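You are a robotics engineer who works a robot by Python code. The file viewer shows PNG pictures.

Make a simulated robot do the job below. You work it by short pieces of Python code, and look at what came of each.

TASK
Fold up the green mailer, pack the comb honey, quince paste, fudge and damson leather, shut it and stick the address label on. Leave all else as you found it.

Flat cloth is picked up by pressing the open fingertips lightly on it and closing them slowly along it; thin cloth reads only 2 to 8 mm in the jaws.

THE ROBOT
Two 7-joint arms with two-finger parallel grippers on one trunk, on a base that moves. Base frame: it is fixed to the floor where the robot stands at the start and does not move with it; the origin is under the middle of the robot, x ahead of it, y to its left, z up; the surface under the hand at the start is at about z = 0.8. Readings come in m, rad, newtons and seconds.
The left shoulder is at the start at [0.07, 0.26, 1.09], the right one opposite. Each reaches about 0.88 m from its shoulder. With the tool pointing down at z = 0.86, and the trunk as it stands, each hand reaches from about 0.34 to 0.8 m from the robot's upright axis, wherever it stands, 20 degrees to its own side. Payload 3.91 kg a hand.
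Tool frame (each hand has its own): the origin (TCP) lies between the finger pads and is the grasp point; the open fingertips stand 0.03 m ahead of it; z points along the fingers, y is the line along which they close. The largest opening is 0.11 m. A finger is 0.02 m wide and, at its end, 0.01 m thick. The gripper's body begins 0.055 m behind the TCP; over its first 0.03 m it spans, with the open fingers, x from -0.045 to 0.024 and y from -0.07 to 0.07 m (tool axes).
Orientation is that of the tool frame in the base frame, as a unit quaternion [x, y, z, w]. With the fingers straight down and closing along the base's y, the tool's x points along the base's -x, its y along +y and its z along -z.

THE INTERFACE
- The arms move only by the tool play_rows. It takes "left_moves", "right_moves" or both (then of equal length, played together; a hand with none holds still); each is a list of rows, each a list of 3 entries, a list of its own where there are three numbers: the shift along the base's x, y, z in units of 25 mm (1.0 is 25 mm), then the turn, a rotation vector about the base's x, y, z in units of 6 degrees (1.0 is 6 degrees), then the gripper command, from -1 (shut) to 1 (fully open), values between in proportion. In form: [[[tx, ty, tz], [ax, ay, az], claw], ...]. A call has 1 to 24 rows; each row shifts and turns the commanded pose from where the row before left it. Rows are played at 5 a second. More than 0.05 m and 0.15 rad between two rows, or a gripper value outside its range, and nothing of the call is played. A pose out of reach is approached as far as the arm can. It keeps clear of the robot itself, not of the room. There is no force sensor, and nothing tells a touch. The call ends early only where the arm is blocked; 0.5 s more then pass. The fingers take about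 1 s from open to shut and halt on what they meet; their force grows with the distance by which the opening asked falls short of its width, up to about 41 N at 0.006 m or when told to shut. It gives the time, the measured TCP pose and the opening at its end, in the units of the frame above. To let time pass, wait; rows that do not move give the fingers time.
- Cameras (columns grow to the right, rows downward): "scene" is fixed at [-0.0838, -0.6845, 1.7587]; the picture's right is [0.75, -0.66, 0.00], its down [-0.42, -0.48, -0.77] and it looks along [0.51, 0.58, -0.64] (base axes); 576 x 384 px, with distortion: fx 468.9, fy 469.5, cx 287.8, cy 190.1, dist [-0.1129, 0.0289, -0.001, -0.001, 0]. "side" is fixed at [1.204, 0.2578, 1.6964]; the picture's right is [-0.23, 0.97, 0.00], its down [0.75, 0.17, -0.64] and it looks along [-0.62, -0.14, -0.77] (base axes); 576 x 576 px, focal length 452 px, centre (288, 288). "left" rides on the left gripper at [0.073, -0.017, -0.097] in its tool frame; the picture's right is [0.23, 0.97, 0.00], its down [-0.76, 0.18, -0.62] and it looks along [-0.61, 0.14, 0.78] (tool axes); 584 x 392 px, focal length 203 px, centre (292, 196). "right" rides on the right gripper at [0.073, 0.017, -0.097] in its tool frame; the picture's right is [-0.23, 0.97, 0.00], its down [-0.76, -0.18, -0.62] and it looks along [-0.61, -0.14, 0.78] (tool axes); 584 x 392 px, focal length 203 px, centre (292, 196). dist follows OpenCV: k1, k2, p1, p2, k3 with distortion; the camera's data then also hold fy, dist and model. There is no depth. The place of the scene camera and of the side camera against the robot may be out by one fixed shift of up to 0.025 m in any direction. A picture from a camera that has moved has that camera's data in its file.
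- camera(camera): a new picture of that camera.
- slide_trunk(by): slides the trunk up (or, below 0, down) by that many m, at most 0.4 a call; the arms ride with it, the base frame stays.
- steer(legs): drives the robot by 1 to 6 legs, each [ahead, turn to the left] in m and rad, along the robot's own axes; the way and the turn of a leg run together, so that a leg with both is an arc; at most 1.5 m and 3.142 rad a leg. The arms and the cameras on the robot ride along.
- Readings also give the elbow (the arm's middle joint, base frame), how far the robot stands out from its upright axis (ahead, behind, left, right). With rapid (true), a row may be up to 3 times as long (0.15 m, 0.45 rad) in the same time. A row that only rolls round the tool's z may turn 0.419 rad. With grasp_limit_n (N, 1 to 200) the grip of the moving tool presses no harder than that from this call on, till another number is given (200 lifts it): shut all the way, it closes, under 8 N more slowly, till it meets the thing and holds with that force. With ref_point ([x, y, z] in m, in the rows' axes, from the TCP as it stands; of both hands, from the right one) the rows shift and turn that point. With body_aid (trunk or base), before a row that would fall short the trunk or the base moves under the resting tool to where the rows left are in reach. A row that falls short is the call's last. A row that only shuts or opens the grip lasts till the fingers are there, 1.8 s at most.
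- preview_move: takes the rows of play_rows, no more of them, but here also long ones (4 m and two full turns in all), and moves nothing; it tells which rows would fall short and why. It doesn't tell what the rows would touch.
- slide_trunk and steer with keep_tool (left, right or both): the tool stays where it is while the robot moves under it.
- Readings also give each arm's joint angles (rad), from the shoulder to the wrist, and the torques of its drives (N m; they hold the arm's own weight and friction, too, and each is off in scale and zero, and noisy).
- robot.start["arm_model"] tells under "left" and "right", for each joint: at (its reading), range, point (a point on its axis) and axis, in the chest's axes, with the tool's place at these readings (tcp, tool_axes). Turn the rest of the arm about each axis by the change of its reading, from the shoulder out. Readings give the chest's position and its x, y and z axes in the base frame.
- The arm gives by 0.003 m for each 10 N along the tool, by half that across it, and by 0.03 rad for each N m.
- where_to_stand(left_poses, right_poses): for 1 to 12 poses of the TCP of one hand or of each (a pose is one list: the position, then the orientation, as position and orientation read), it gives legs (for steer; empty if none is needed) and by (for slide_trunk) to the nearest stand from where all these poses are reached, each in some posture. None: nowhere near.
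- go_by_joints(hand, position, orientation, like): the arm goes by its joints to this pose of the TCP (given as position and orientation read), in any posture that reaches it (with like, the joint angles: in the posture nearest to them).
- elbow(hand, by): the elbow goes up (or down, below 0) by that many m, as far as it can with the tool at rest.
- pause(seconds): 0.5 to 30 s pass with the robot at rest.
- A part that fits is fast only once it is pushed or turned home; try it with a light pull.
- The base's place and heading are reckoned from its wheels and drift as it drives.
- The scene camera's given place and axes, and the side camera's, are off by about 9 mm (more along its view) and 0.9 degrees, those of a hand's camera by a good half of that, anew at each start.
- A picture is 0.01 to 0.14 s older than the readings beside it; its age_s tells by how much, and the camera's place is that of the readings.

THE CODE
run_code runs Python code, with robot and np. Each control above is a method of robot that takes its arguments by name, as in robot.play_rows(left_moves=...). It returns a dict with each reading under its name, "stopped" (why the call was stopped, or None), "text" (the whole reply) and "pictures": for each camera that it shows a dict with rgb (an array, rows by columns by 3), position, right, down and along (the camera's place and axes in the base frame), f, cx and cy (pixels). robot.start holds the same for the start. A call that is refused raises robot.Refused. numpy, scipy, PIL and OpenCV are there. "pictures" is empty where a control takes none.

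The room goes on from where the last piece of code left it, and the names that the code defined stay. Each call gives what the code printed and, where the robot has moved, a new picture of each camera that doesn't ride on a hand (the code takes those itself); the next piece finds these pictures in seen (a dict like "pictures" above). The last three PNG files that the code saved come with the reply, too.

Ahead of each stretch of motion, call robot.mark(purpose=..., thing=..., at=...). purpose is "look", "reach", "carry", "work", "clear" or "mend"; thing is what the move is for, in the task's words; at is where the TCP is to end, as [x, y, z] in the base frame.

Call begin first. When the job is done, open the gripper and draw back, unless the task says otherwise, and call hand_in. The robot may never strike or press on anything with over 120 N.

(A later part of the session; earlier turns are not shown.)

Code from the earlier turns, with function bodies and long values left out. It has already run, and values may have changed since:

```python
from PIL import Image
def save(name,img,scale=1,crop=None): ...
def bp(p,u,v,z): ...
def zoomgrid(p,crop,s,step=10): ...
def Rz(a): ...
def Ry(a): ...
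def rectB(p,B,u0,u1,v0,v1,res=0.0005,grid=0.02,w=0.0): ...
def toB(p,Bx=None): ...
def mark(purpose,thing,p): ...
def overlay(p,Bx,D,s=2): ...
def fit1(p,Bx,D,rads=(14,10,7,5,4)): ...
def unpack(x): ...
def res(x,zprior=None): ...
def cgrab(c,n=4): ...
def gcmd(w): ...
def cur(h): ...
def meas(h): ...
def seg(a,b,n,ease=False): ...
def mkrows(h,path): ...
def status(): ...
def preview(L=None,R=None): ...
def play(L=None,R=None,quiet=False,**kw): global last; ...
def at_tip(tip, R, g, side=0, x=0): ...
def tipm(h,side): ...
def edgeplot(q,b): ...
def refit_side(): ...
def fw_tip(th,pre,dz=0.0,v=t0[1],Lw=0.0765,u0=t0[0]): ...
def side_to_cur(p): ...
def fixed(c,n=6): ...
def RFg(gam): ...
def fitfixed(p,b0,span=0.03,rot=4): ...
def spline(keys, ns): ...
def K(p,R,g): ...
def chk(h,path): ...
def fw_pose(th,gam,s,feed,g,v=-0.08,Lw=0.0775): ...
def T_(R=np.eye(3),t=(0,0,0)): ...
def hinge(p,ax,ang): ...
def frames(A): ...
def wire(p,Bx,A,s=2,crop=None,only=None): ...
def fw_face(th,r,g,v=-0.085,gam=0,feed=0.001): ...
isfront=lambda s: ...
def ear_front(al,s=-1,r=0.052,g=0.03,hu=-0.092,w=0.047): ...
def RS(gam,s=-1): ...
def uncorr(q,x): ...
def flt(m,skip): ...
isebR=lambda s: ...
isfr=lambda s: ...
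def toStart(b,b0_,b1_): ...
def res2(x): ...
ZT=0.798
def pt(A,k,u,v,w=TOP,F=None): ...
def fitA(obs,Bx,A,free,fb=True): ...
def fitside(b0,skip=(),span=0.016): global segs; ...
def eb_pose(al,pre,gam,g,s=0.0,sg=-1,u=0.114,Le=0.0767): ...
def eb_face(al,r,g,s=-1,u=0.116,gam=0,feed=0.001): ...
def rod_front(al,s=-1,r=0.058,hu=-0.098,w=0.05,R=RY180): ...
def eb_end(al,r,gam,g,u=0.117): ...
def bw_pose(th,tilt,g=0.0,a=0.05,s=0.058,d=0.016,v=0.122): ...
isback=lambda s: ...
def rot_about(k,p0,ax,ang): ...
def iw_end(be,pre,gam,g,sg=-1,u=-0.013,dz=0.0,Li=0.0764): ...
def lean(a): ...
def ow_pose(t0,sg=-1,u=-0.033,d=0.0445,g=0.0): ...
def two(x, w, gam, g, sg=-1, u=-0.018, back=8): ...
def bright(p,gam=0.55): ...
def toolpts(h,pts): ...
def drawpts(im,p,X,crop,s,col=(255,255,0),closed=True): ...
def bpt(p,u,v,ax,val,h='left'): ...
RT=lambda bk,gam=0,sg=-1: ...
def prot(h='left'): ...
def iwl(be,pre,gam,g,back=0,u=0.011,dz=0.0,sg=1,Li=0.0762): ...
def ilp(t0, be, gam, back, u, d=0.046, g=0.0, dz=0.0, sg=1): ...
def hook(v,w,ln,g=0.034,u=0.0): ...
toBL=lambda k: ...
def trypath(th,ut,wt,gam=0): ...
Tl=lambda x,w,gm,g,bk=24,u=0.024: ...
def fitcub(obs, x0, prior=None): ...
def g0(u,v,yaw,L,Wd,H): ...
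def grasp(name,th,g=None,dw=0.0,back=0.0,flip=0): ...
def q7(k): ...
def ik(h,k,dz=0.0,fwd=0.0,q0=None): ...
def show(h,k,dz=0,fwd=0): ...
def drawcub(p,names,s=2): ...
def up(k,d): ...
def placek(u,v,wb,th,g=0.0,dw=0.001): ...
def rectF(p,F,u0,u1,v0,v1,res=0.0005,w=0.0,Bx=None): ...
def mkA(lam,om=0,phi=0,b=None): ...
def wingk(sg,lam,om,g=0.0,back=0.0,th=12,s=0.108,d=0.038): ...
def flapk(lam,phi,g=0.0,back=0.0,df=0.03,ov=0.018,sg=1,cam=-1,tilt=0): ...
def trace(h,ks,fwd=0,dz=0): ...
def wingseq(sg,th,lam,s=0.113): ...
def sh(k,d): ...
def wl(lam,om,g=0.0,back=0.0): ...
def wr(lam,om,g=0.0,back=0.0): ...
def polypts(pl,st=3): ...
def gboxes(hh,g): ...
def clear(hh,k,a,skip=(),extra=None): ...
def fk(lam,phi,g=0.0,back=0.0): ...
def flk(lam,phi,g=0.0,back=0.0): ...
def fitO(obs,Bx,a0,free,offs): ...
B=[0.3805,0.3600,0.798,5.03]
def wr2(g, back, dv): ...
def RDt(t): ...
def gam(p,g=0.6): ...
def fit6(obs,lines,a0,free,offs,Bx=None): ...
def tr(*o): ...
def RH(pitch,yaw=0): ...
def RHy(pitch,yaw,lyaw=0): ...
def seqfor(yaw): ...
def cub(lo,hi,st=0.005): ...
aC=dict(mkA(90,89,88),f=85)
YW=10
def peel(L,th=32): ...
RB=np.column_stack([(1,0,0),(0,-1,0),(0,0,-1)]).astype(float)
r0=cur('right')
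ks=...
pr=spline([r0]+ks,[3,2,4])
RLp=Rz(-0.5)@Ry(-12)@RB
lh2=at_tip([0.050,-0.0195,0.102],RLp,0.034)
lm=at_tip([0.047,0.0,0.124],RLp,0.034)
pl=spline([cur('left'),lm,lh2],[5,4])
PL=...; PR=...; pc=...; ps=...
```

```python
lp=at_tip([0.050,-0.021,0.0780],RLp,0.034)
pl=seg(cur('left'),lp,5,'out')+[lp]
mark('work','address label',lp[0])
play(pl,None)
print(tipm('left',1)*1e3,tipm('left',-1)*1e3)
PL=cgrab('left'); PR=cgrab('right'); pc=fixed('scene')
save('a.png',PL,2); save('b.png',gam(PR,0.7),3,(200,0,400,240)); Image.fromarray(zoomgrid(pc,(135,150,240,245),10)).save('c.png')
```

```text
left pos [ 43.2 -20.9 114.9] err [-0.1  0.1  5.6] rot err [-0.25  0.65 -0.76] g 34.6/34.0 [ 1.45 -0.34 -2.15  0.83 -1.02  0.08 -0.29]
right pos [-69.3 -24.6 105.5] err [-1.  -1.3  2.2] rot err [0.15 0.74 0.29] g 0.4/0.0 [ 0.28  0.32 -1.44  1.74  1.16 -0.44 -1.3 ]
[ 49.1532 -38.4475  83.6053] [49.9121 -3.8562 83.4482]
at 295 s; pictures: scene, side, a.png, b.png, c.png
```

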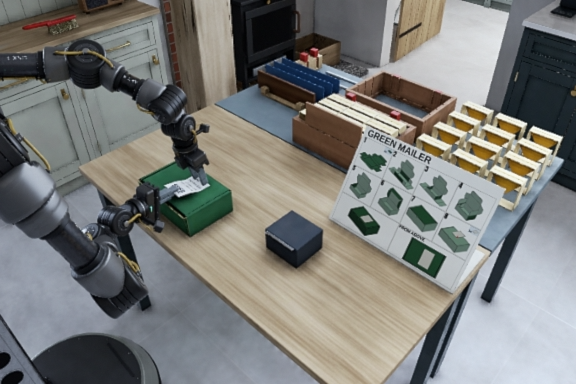

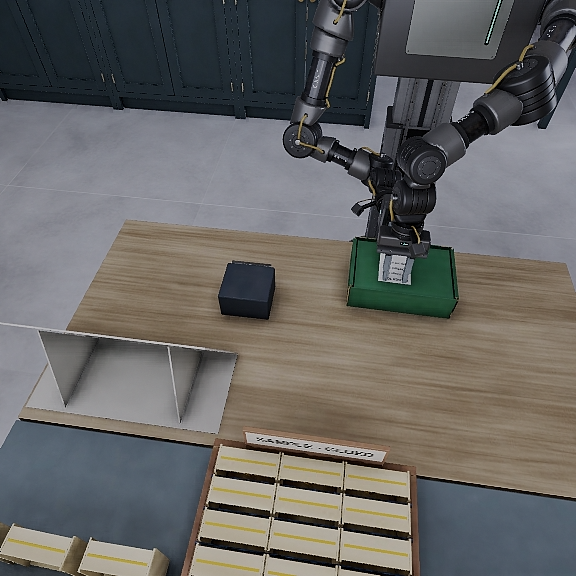

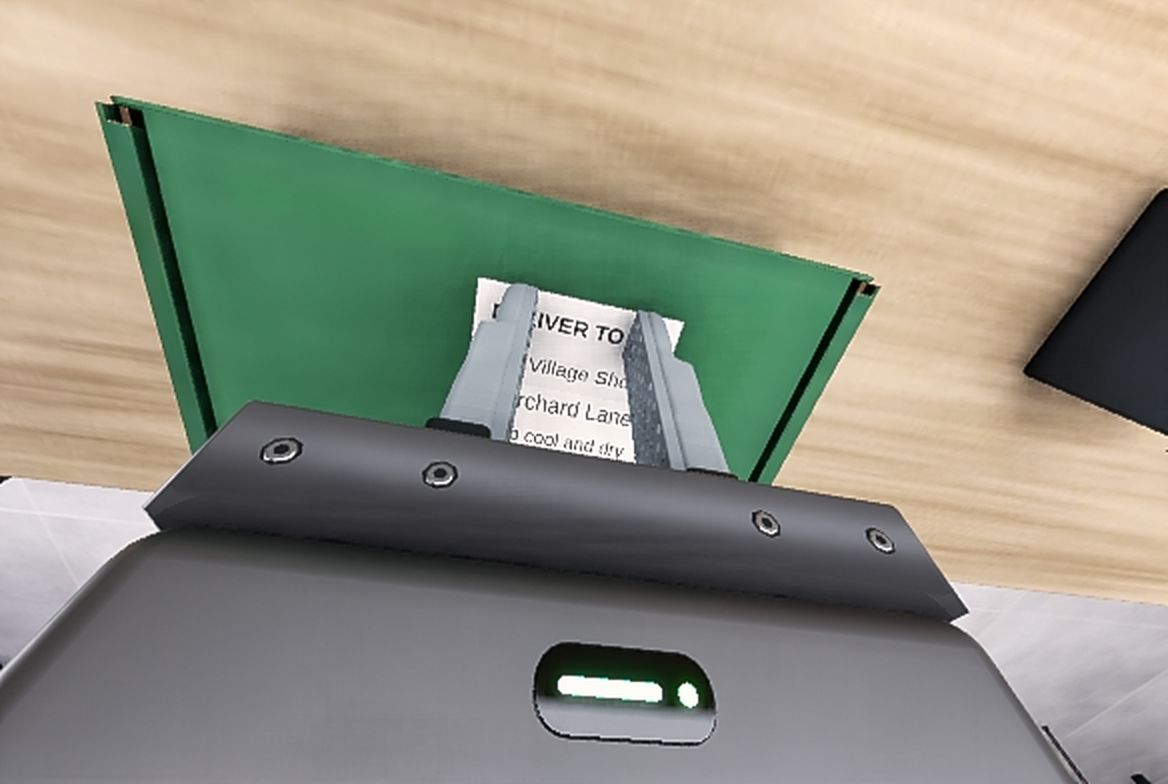

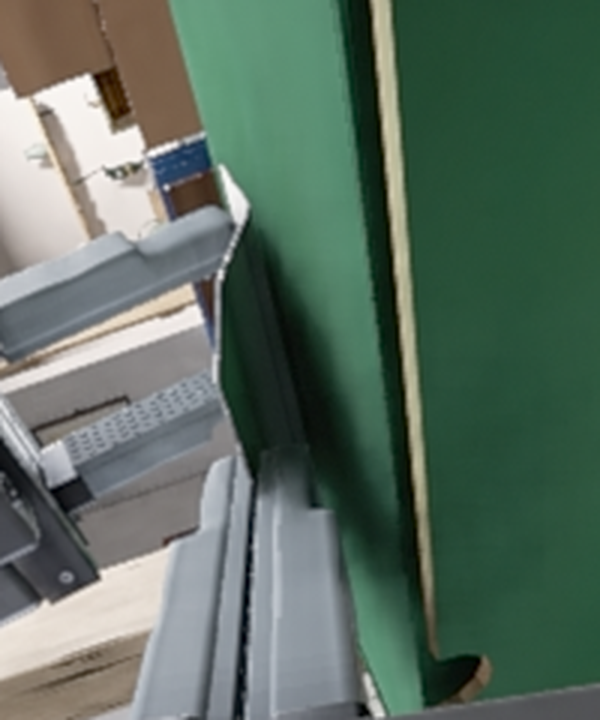

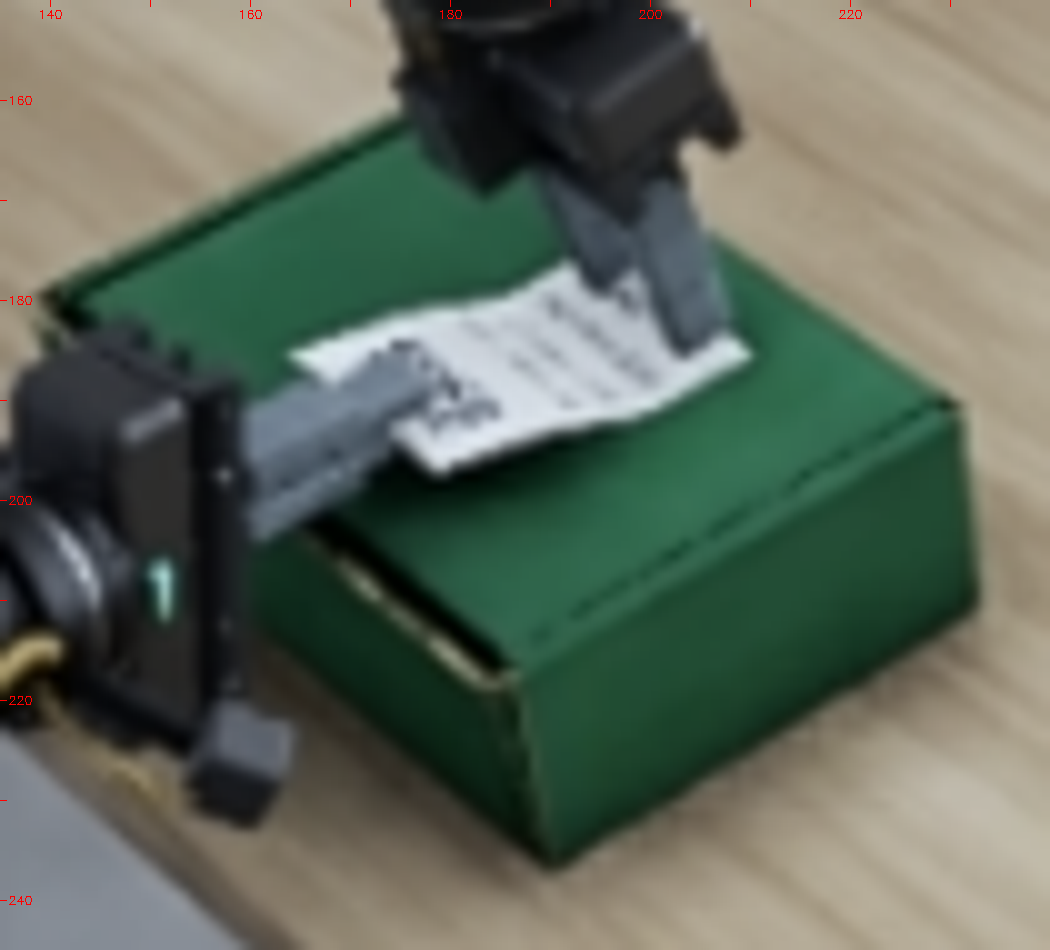

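```python
r0=cur('right'); R_=r0[1]
r1=(r0[0]+np.array([0,0,0.002]),R_,0.007); r2=(r1[0]-0.028*R_[:,2],R_,0.007)
r3=at_tip([-0.103,-0.026,0.096],RHy(10,YW,-0.5),0.003); r4=at_tip([-0.099,-0.026,0.061],RHy(10,YW,-0.5),0.0)
pr=[r1,r1]+spline([r1,r2,r3,r4],[3,3,4])
print([clear('right',k,aC)[0] for k in pr])
if preview(None,pr+[at_tip([-0.080,-0.026,0.061],R_,0.0)]):
    mark('clear','address label',r4[0])
    play(None,pr)
    print(tipm('right',0)*1e3)
    PL=cgrab('left'); PR=cgrab('right'); pc=fixed('scene')
    save('a.png',PL,2); save('b.png',gam(PR,0.7),2); Image.fromarray(zoomgrid(pc,(135,150,240,245),10)).save('c.png')
```

```text
[(3.1, 'lid', 'F+'), (3.1, 'lid', 'F+'), (6.1, 'lid', 'F+'), (8.7, 'flap', 'F+'), (8.4, 'f', 'F+'), (11.4, 'flap', 'f+'), (11.4, 'f', 'f+'), (15.5, 'f', 'f+'), (14.1, 'f', 'f+'), (12.3, 'f', 'f+'), (9.4, 'f', 'f-'), (7.1, 'f', 'f-')]
preview: every row is in reach
left pos [ 42.6 -21.2 113.3] err [-0.7 -0.3  4. ] rot err [-0.25  0.65 -0.76] g 34.6/34.0 [ 1.45 -0.34 -2.15  0.83 -1.02  0.08 -0.29]
right pos [-131.8  -32.4   68.5] err [-1.8 -1.1  2. ] rot err [-0.08  0.74  0.31] g 0.1/0.0 [ 0.1   0.34 -1.4   1.72  1.16 -0.27 -1.32]
[-100.8644  -26.9214   62.6221]
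at 299 s; pictures: scene, side, a.png, b.png, c.png
```

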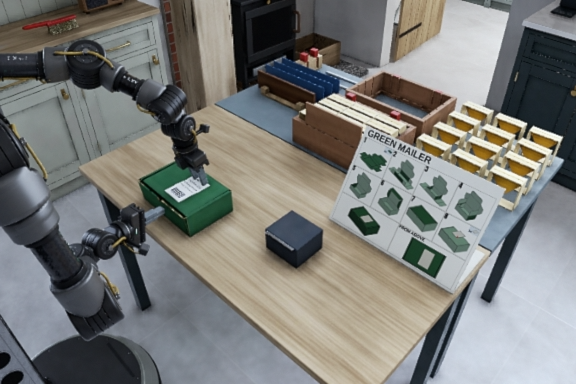

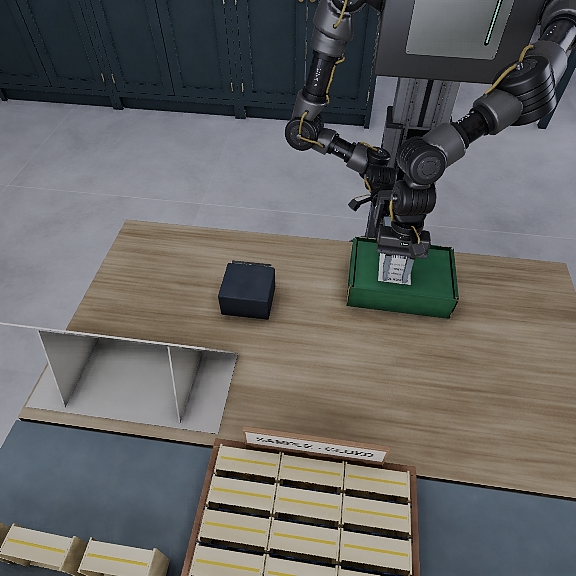

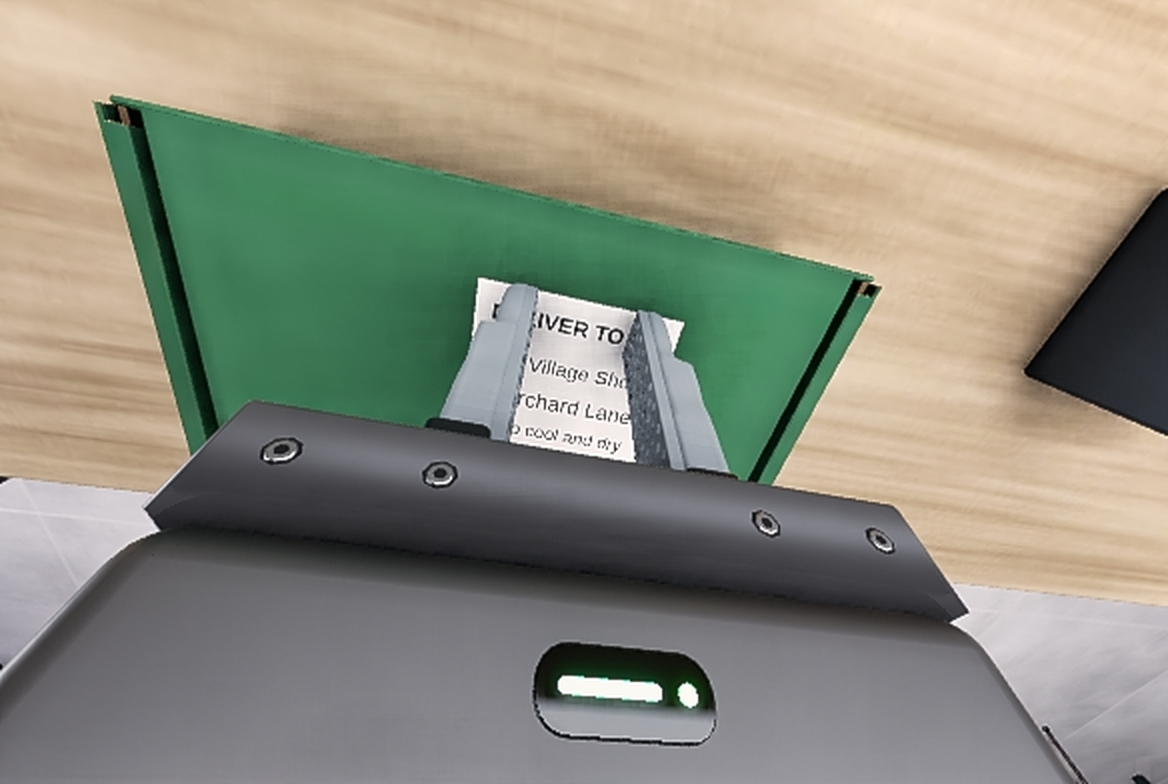

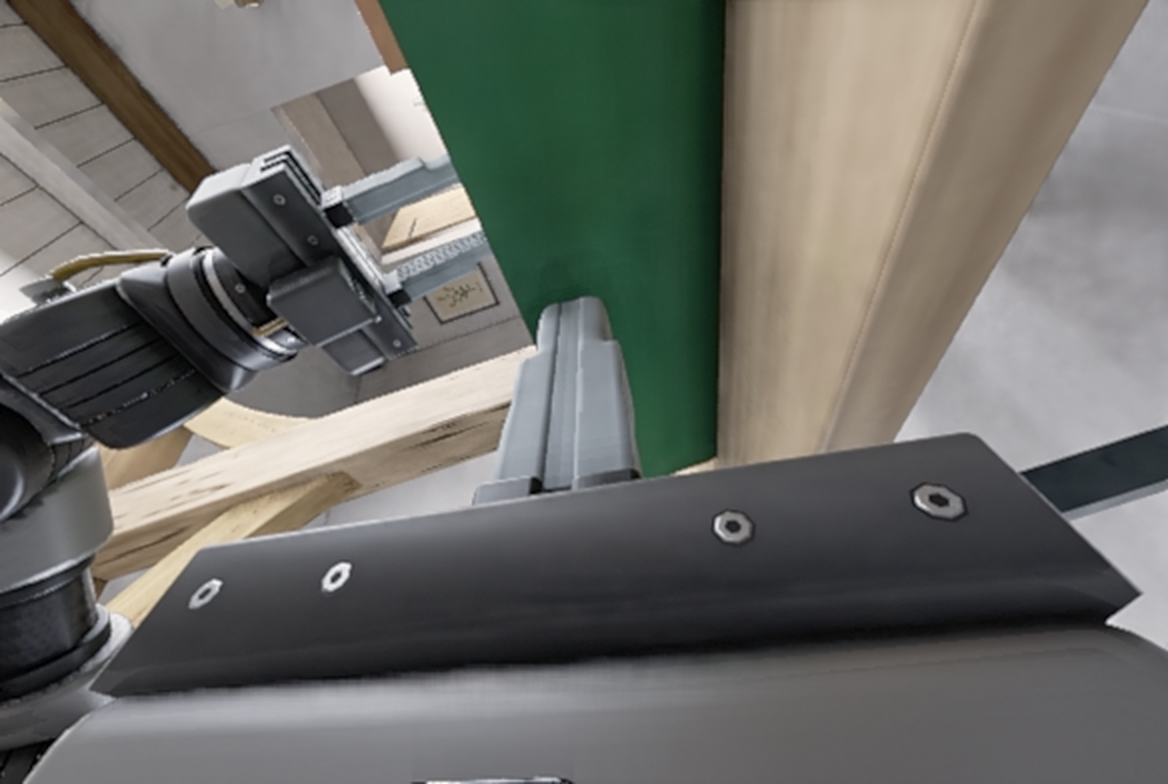

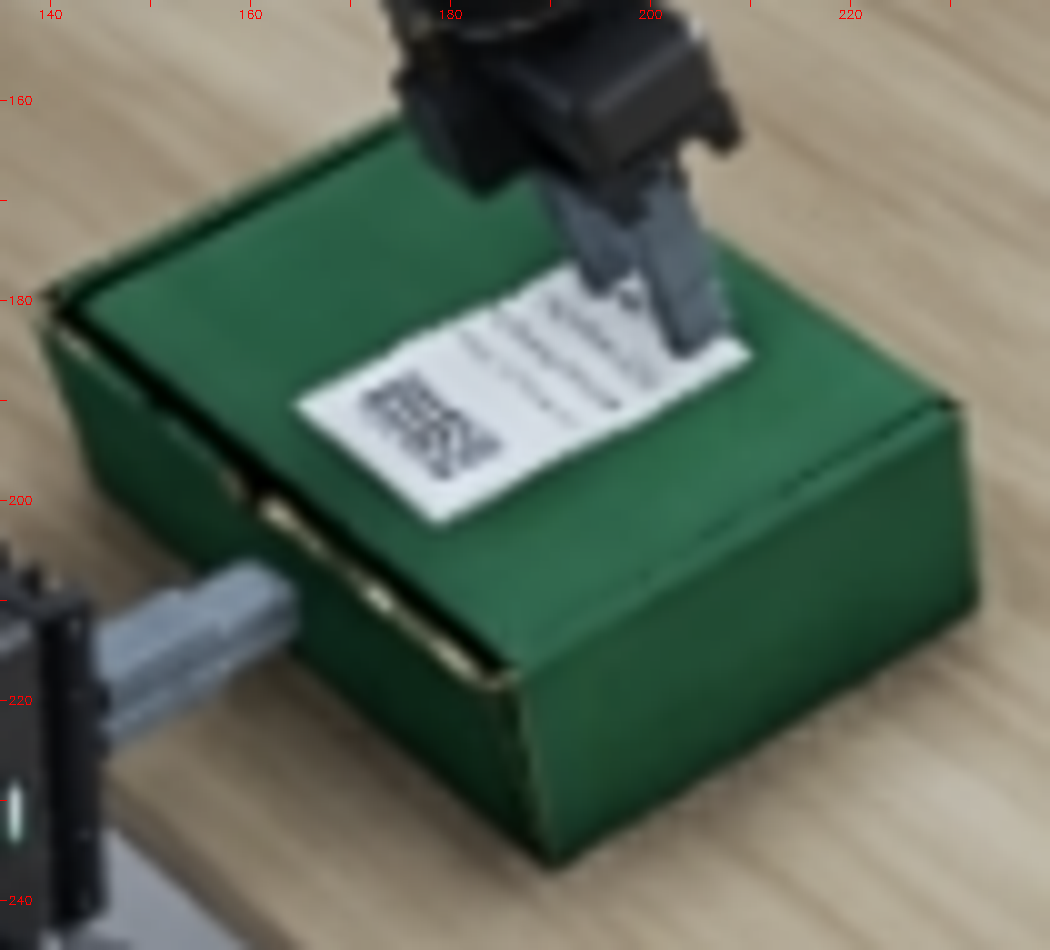

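```python
r5=at_tip([-0.0785,-0.026,0.062],RHy(10,YW,-0.5),0.0)
mark('work','green mailer',r5[0])
play(None,seg(cur('right'),r5,5,'out'))
print(tipm('right',0)*1e3)
PL=cgrab('left'); PR=cgrab('right'); pc=fixed('scene'); ps=fixed('side')
save('a.png',PL,2); Image.fromarray(zoomgrid(gam(ps,0.7),(335,225,475,325),8)).save('b.png'); Image.fromarray(zoomgrid(gam(pc,0.7),(135,150,240,245),10)).save('c.png')
```

```text
left pos [ 43.3 -20.5 112.9] err [-0.1  0.5  3.6] rot err [-0.04  0.28 -0.73] g 34.6/34.0 [ 1.45 -0.34 -2.16  0.83 -1.02  0.08 -0.3 ]
right pos [-112.   -32.8   68.7] err [-2.4 -1.5  1.2] rot err [0.09 0.68 0.23] g 0.1/0.0 [ 0.13  0.33 -1.38  1.7   1.13 -0.29 -1.3 ]
[-81.0135 -27.3887  62.8674]
at 300 s; pictures: scene, side, a.png, b.png, c.png
```

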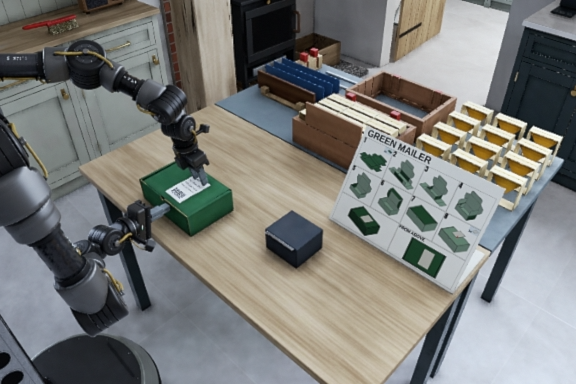

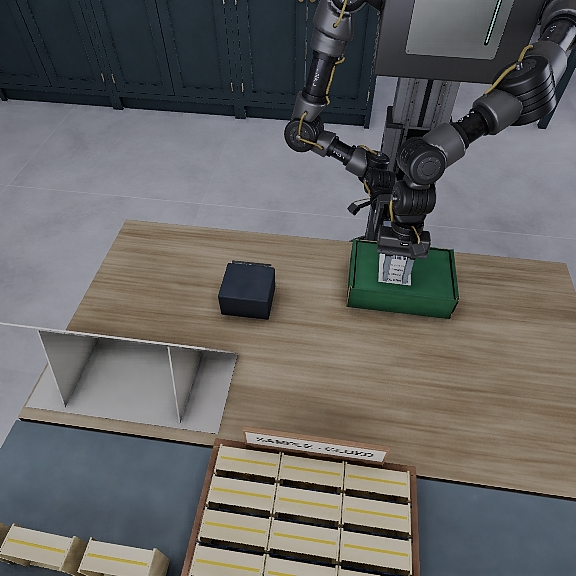

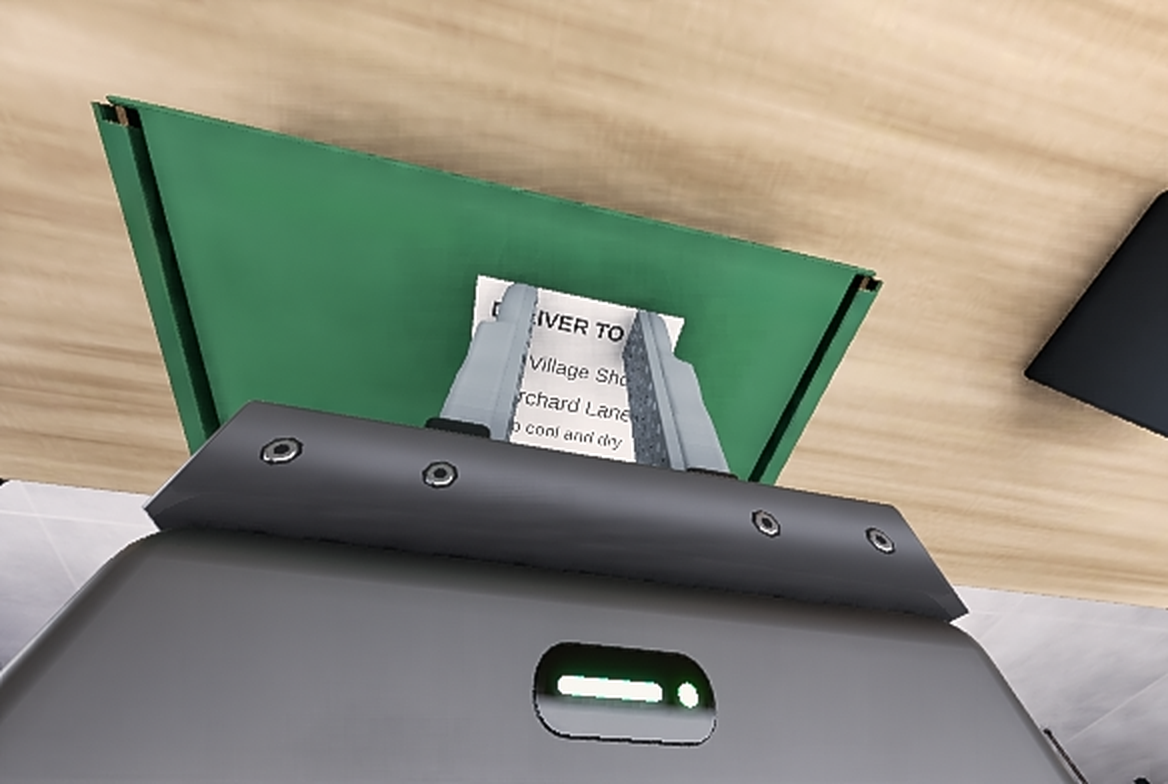

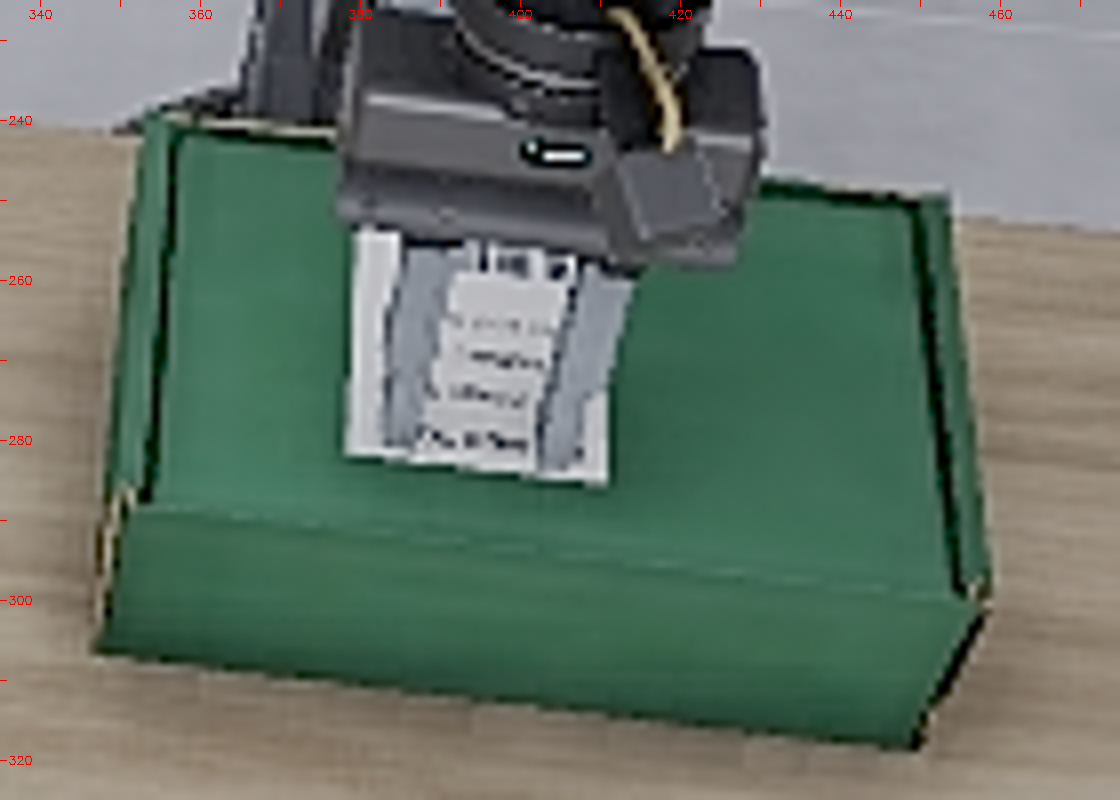

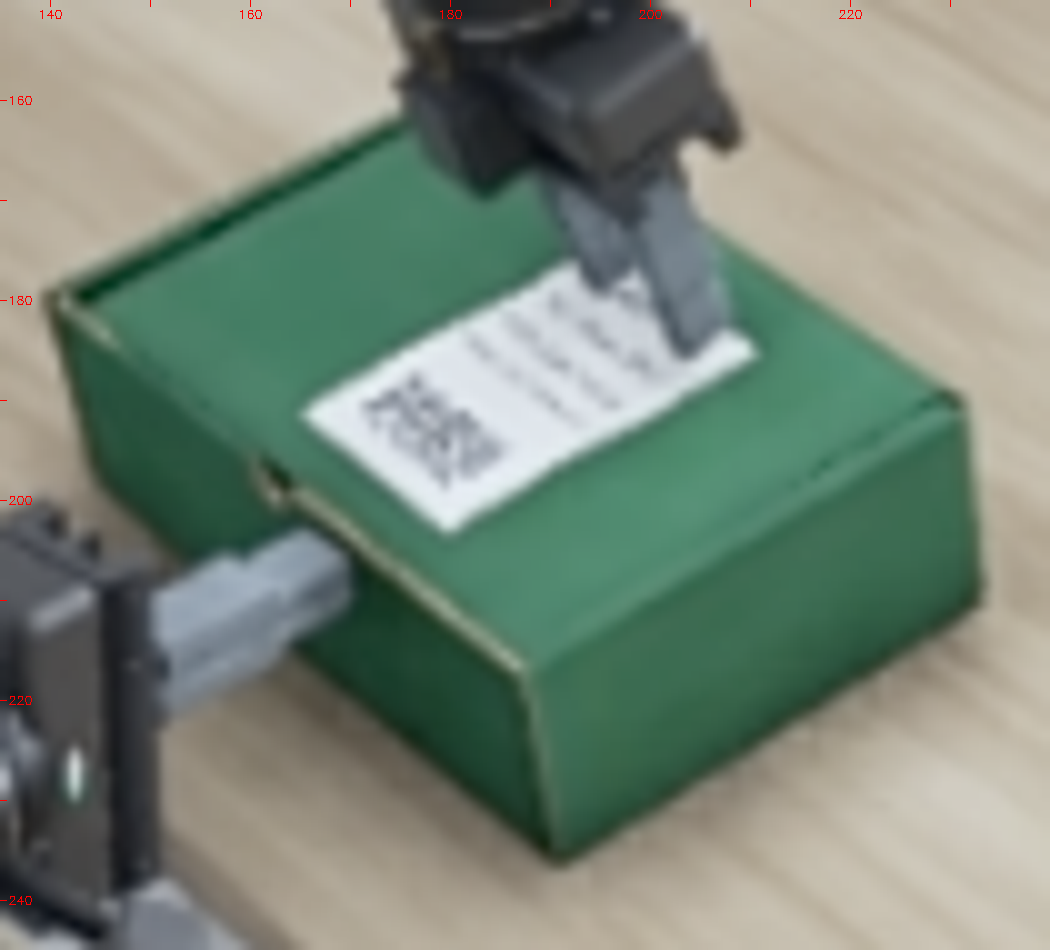

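```python
l0=cur('left')
def lk(u,w): return at_tip([u,-0.0205,w],RLp,0.034)
pl=[lk(0.050,0.086),lk(0.041,0.094),lk(0.022,0.094),lk(0.013,0.087),lk(0.012,0.080),lk(0.012,0.0762),lk(0.012,0.0762),lk(0.012,0.0762),lk(0.012,0.0762),
    lk(0.012,0.085),lk(0.003,0.093),lk(-0.018,0.093),lk(-0.028,0.086),lk(-0.029,0.079),lk(-0.029,0.0752),lk(-0.029,0.0752),lk(-0.029,0.0752)]
r0=cur('right'); r1=sh(r0,(-0.025,-0.003,0.004)); r2=at_tip([-0.135,-0.14,0.135],RHy(18,YW),0.06)
pr=spline([r0,r1,r2],[4,9])
print([clear('right',k,aC)[0][0] for k in pr])
if preview(pl,pr):
    mark('work','address label',pl[-1][0])
    play(pl[:8],pr[:8]); print(tipm('left',0)*1e3)
    play(pl[9:],pr[8:]); print(tipm('left',0)*1e3)
    PL=cgrab('left'); PR=cgrab('right'); pc=fixed('scene'); ps=fixed('side')
    save('a.png',PL,2); save('b.png',gam(PR,0.7),2); Image.fromarray(zoomgrid(gam(pc,0.7),(135,150,240,245),10)).save('c.png')
```

```text
[-1.5, 0.7, 6.1, 11.2, 15.3, 20.0, 25.1, 30.8, 36.5, 41.8, 47.5, 54.1, 63.4]
preview: every row is in reach
left pos [  4.7 -20.4 111.2] err [-0.6  0.   3.7] rot err [-0.14  0.52 -0.74] g 34.3/34.0 [ 1.46 -0.28 -2.07  1.05 -1.07 -0.07 -0.19]
right pos [-151.5  -63.8   91.7] err [ 0.  -1.7  0.6] rot err [0.14 1.   0.35] g 14.3/13.9 [ 0.07  0.44 -1.41  1.94  1.19 -0.36 -1.42]
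[ 11.0983 -20.6137  79.8408]
left pos [-35.7 -22.6 111.1] err [-0.1 -2.1  4.6] rot err [-0.15  0.52 -0.63] g 34.3/34.0 [ 1.45 -0.25 -2.03  1.24 -1.11 -0.17 -0.06]
right pos [-165.  -147.3  145.3] err [ 0.  -1.7  0.6] rot err [0.5  0.38 0.54] g 60.0/60.0 [ 0.06  0.7  -1.4   2.26  1.2  -0.48 -1.44]
[-29.347  -22.7695  79.7408]
at 304 s; pictures: scene, side, a.png, b.png, c.png
```

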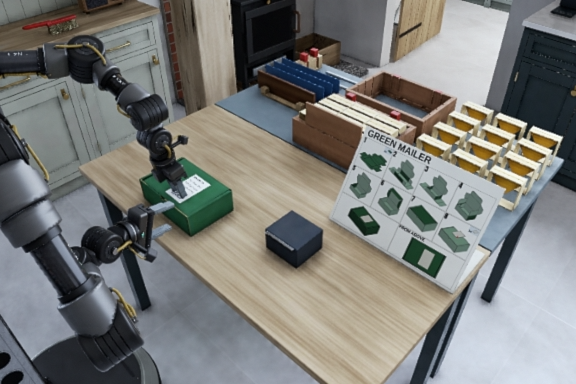

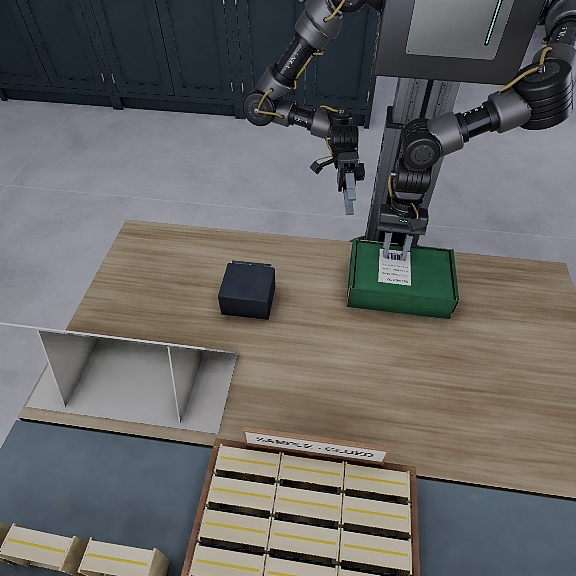

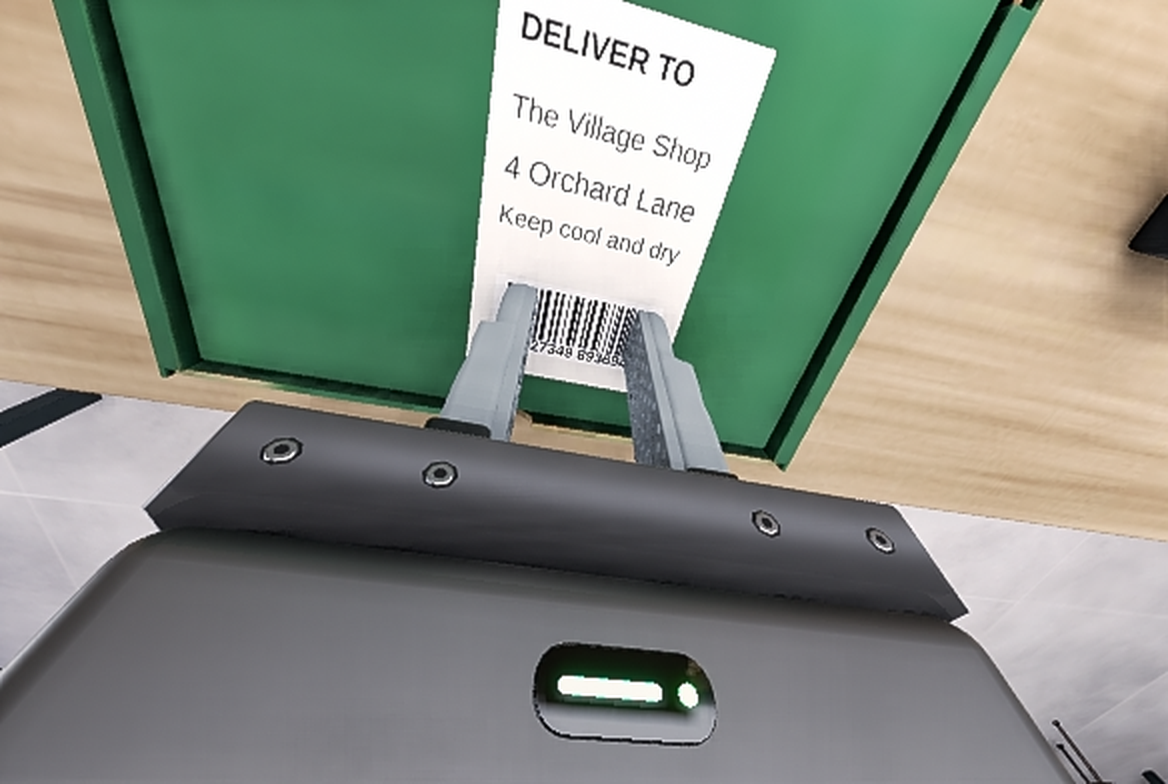

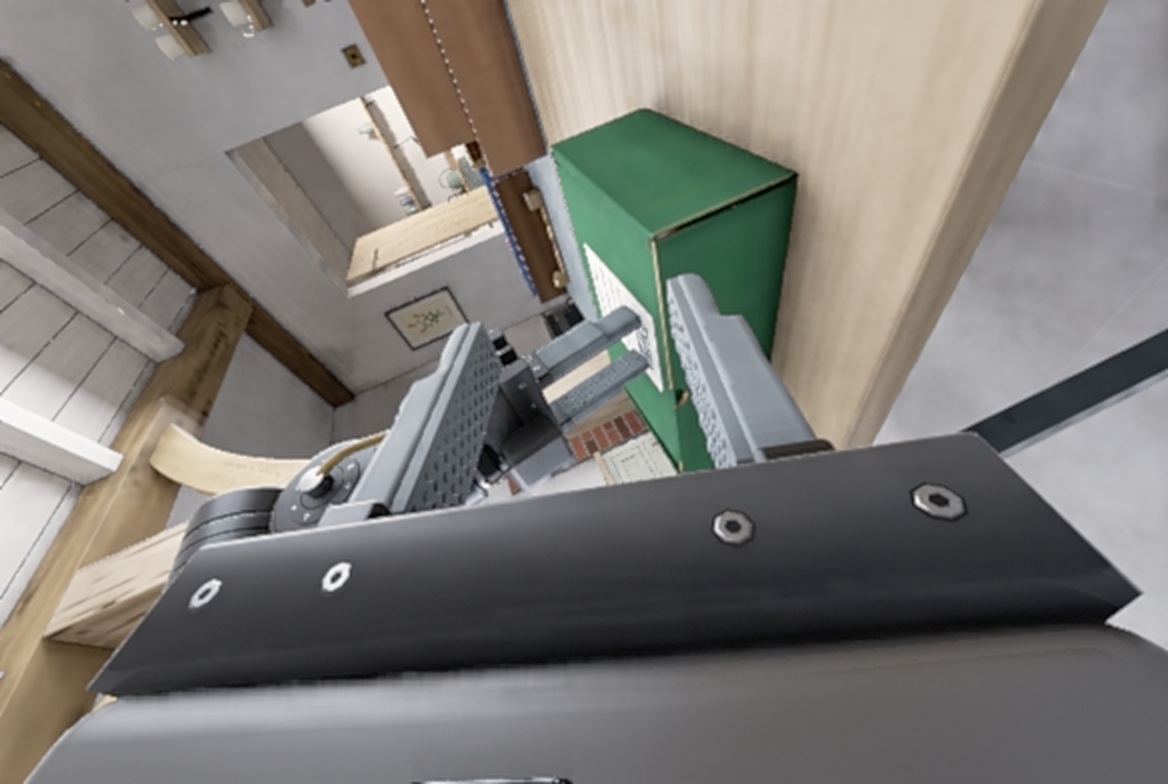

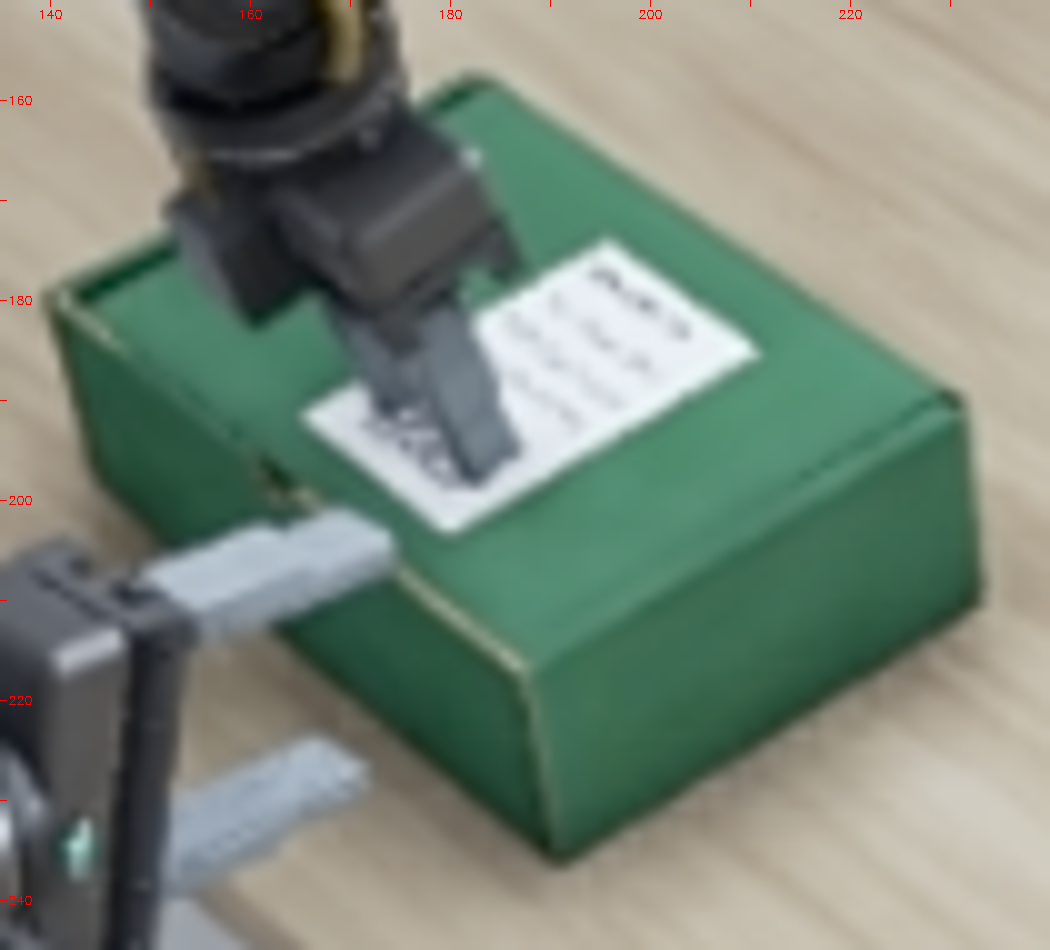

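```python
l0=cur('left'); l1=up(l0,0.03); l2=at_tip([-0.06,0.13,0.20],RLp,0.08)
pl=spline([l0,l1,l2],[3,8])
if preview(pl,None):
    mark('clear','address label',l2[0])
    play(pl,None)
    PL=cgrab('left'); PR=cgrab('right'); pc=fixed('scene',10); ps=fixed('side',10)
    save('a.png',PL,2); save('b.png',gam(PR,0.7),4,(240,30,420,240)); save('c.png',gam(rectB(ps,B,-0.12,0.12,-0.16,0.16,0.0004,0.04,0.079) if False else ps,0.8),7,(335,222,475,328))
```

```text
preview: every row is in reach
left pos [-67.3 130.2 231.7] err [-0.7  0.1  0.4] rot err [-0.36  0.65 -0.77] g 79.6/80.0 [ 1.74  0.18 -1.95  1.96 -1.22 -0.17  0.18]
right pos [-164.2 -145.5  144.4] err [ 0.8  0.1 -0.3] rot err [0.06 0.79 0.46] g 60.0/60.0 [ 0.06  0.7  -1.4   2.26  1.2  -0.49 -1.44]
at 307 s; pictures: scene, side, a.png, b.png, c.png
```

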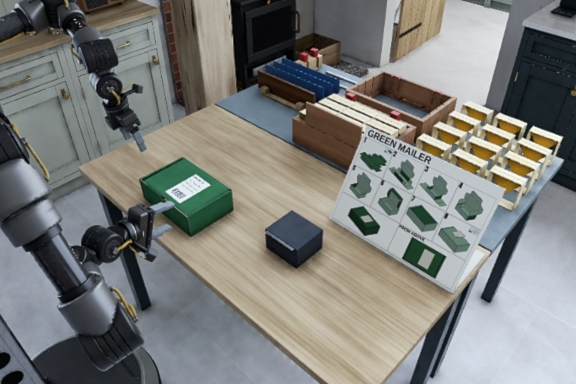

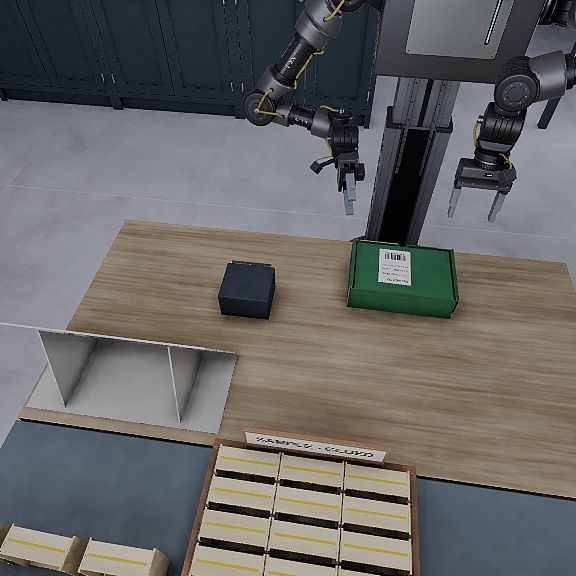

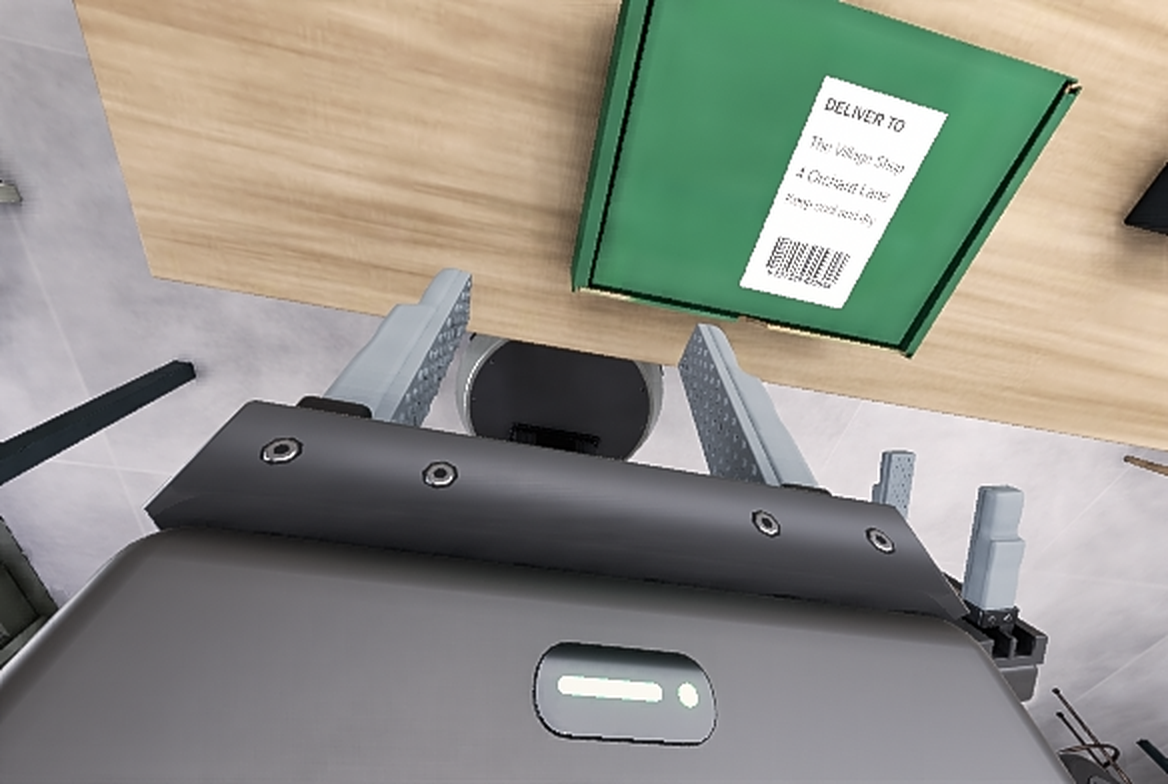

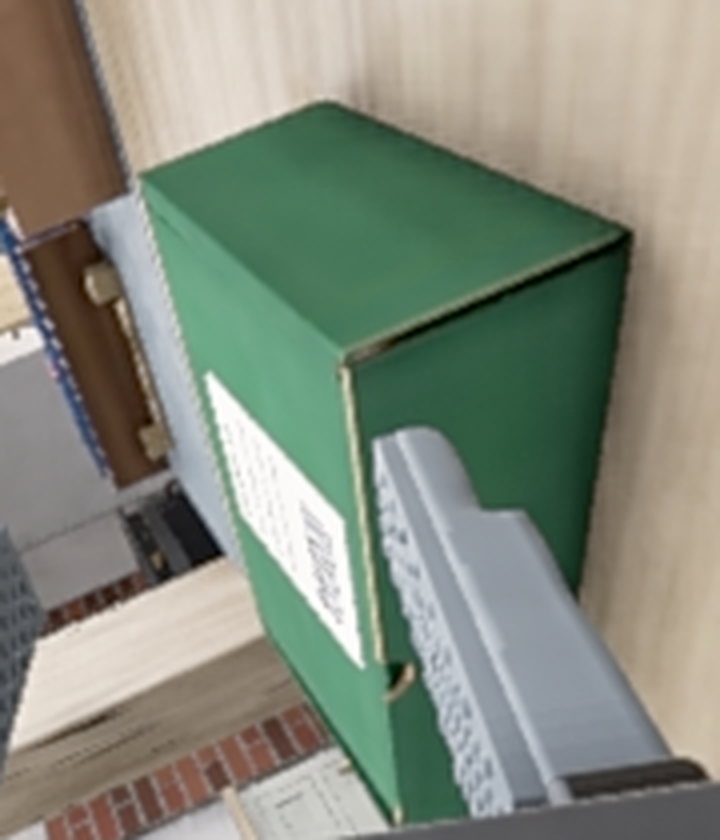

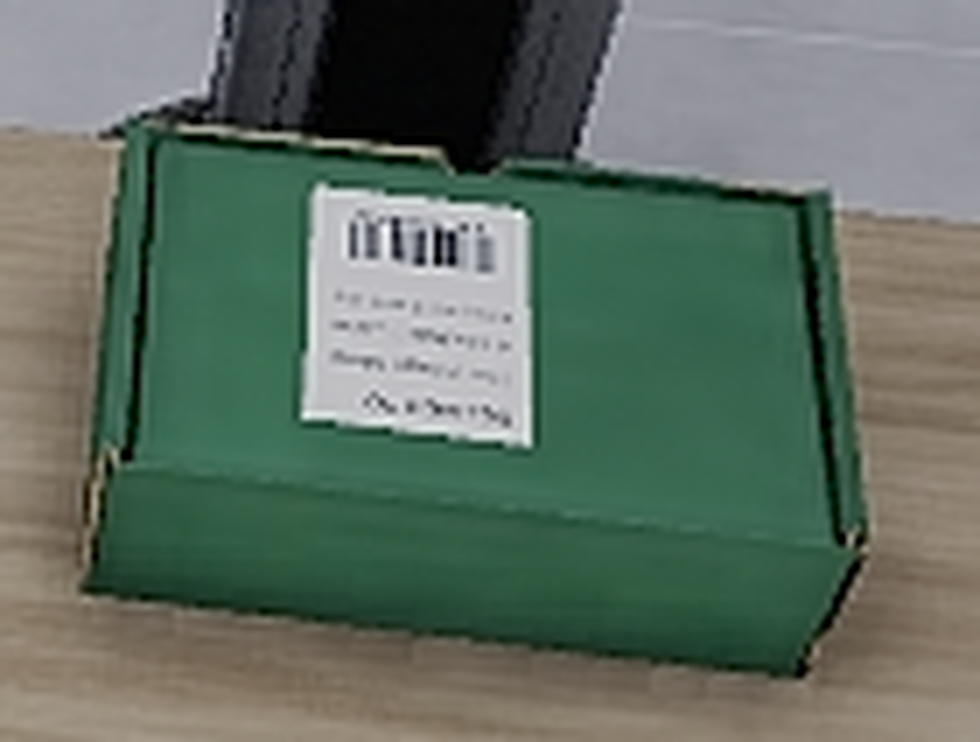

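```python
last=robot.pause(seconds=4)
PL2=cgrab('left'); PR2=cgrab('right'); pc2=fixed('scene',10); ps2=fixed('side',10)
st=robot.start['pictures']; print(list(st))
top=np.hstack([np.asarray(st['scene']['rgb']),np.asarray(pc2['rgb'])]); bot=np.hstack([np.asarray(st['side']['rgb']),np.asarray(ps2['rgb'])])
save('a.png',np.vstack([top,bot]).clip(0,255))
save('b.png',np.hstack([np.asarray(PR['rgb'])[30:240,240:420],np.asarray(PR2['rgb'])[30:240,240:420]]).clip(0,255),3)
im=rectB(PL2,B,-0.11,0.11,-0.15,0.15,0.0004,0.04,0.078); Image.fromarray(im).save('c.png')
```

```text
['scene', 'right', 'left', 'side']
at 311 s; pictures: scene, side, a.png, b.png, c.png
```

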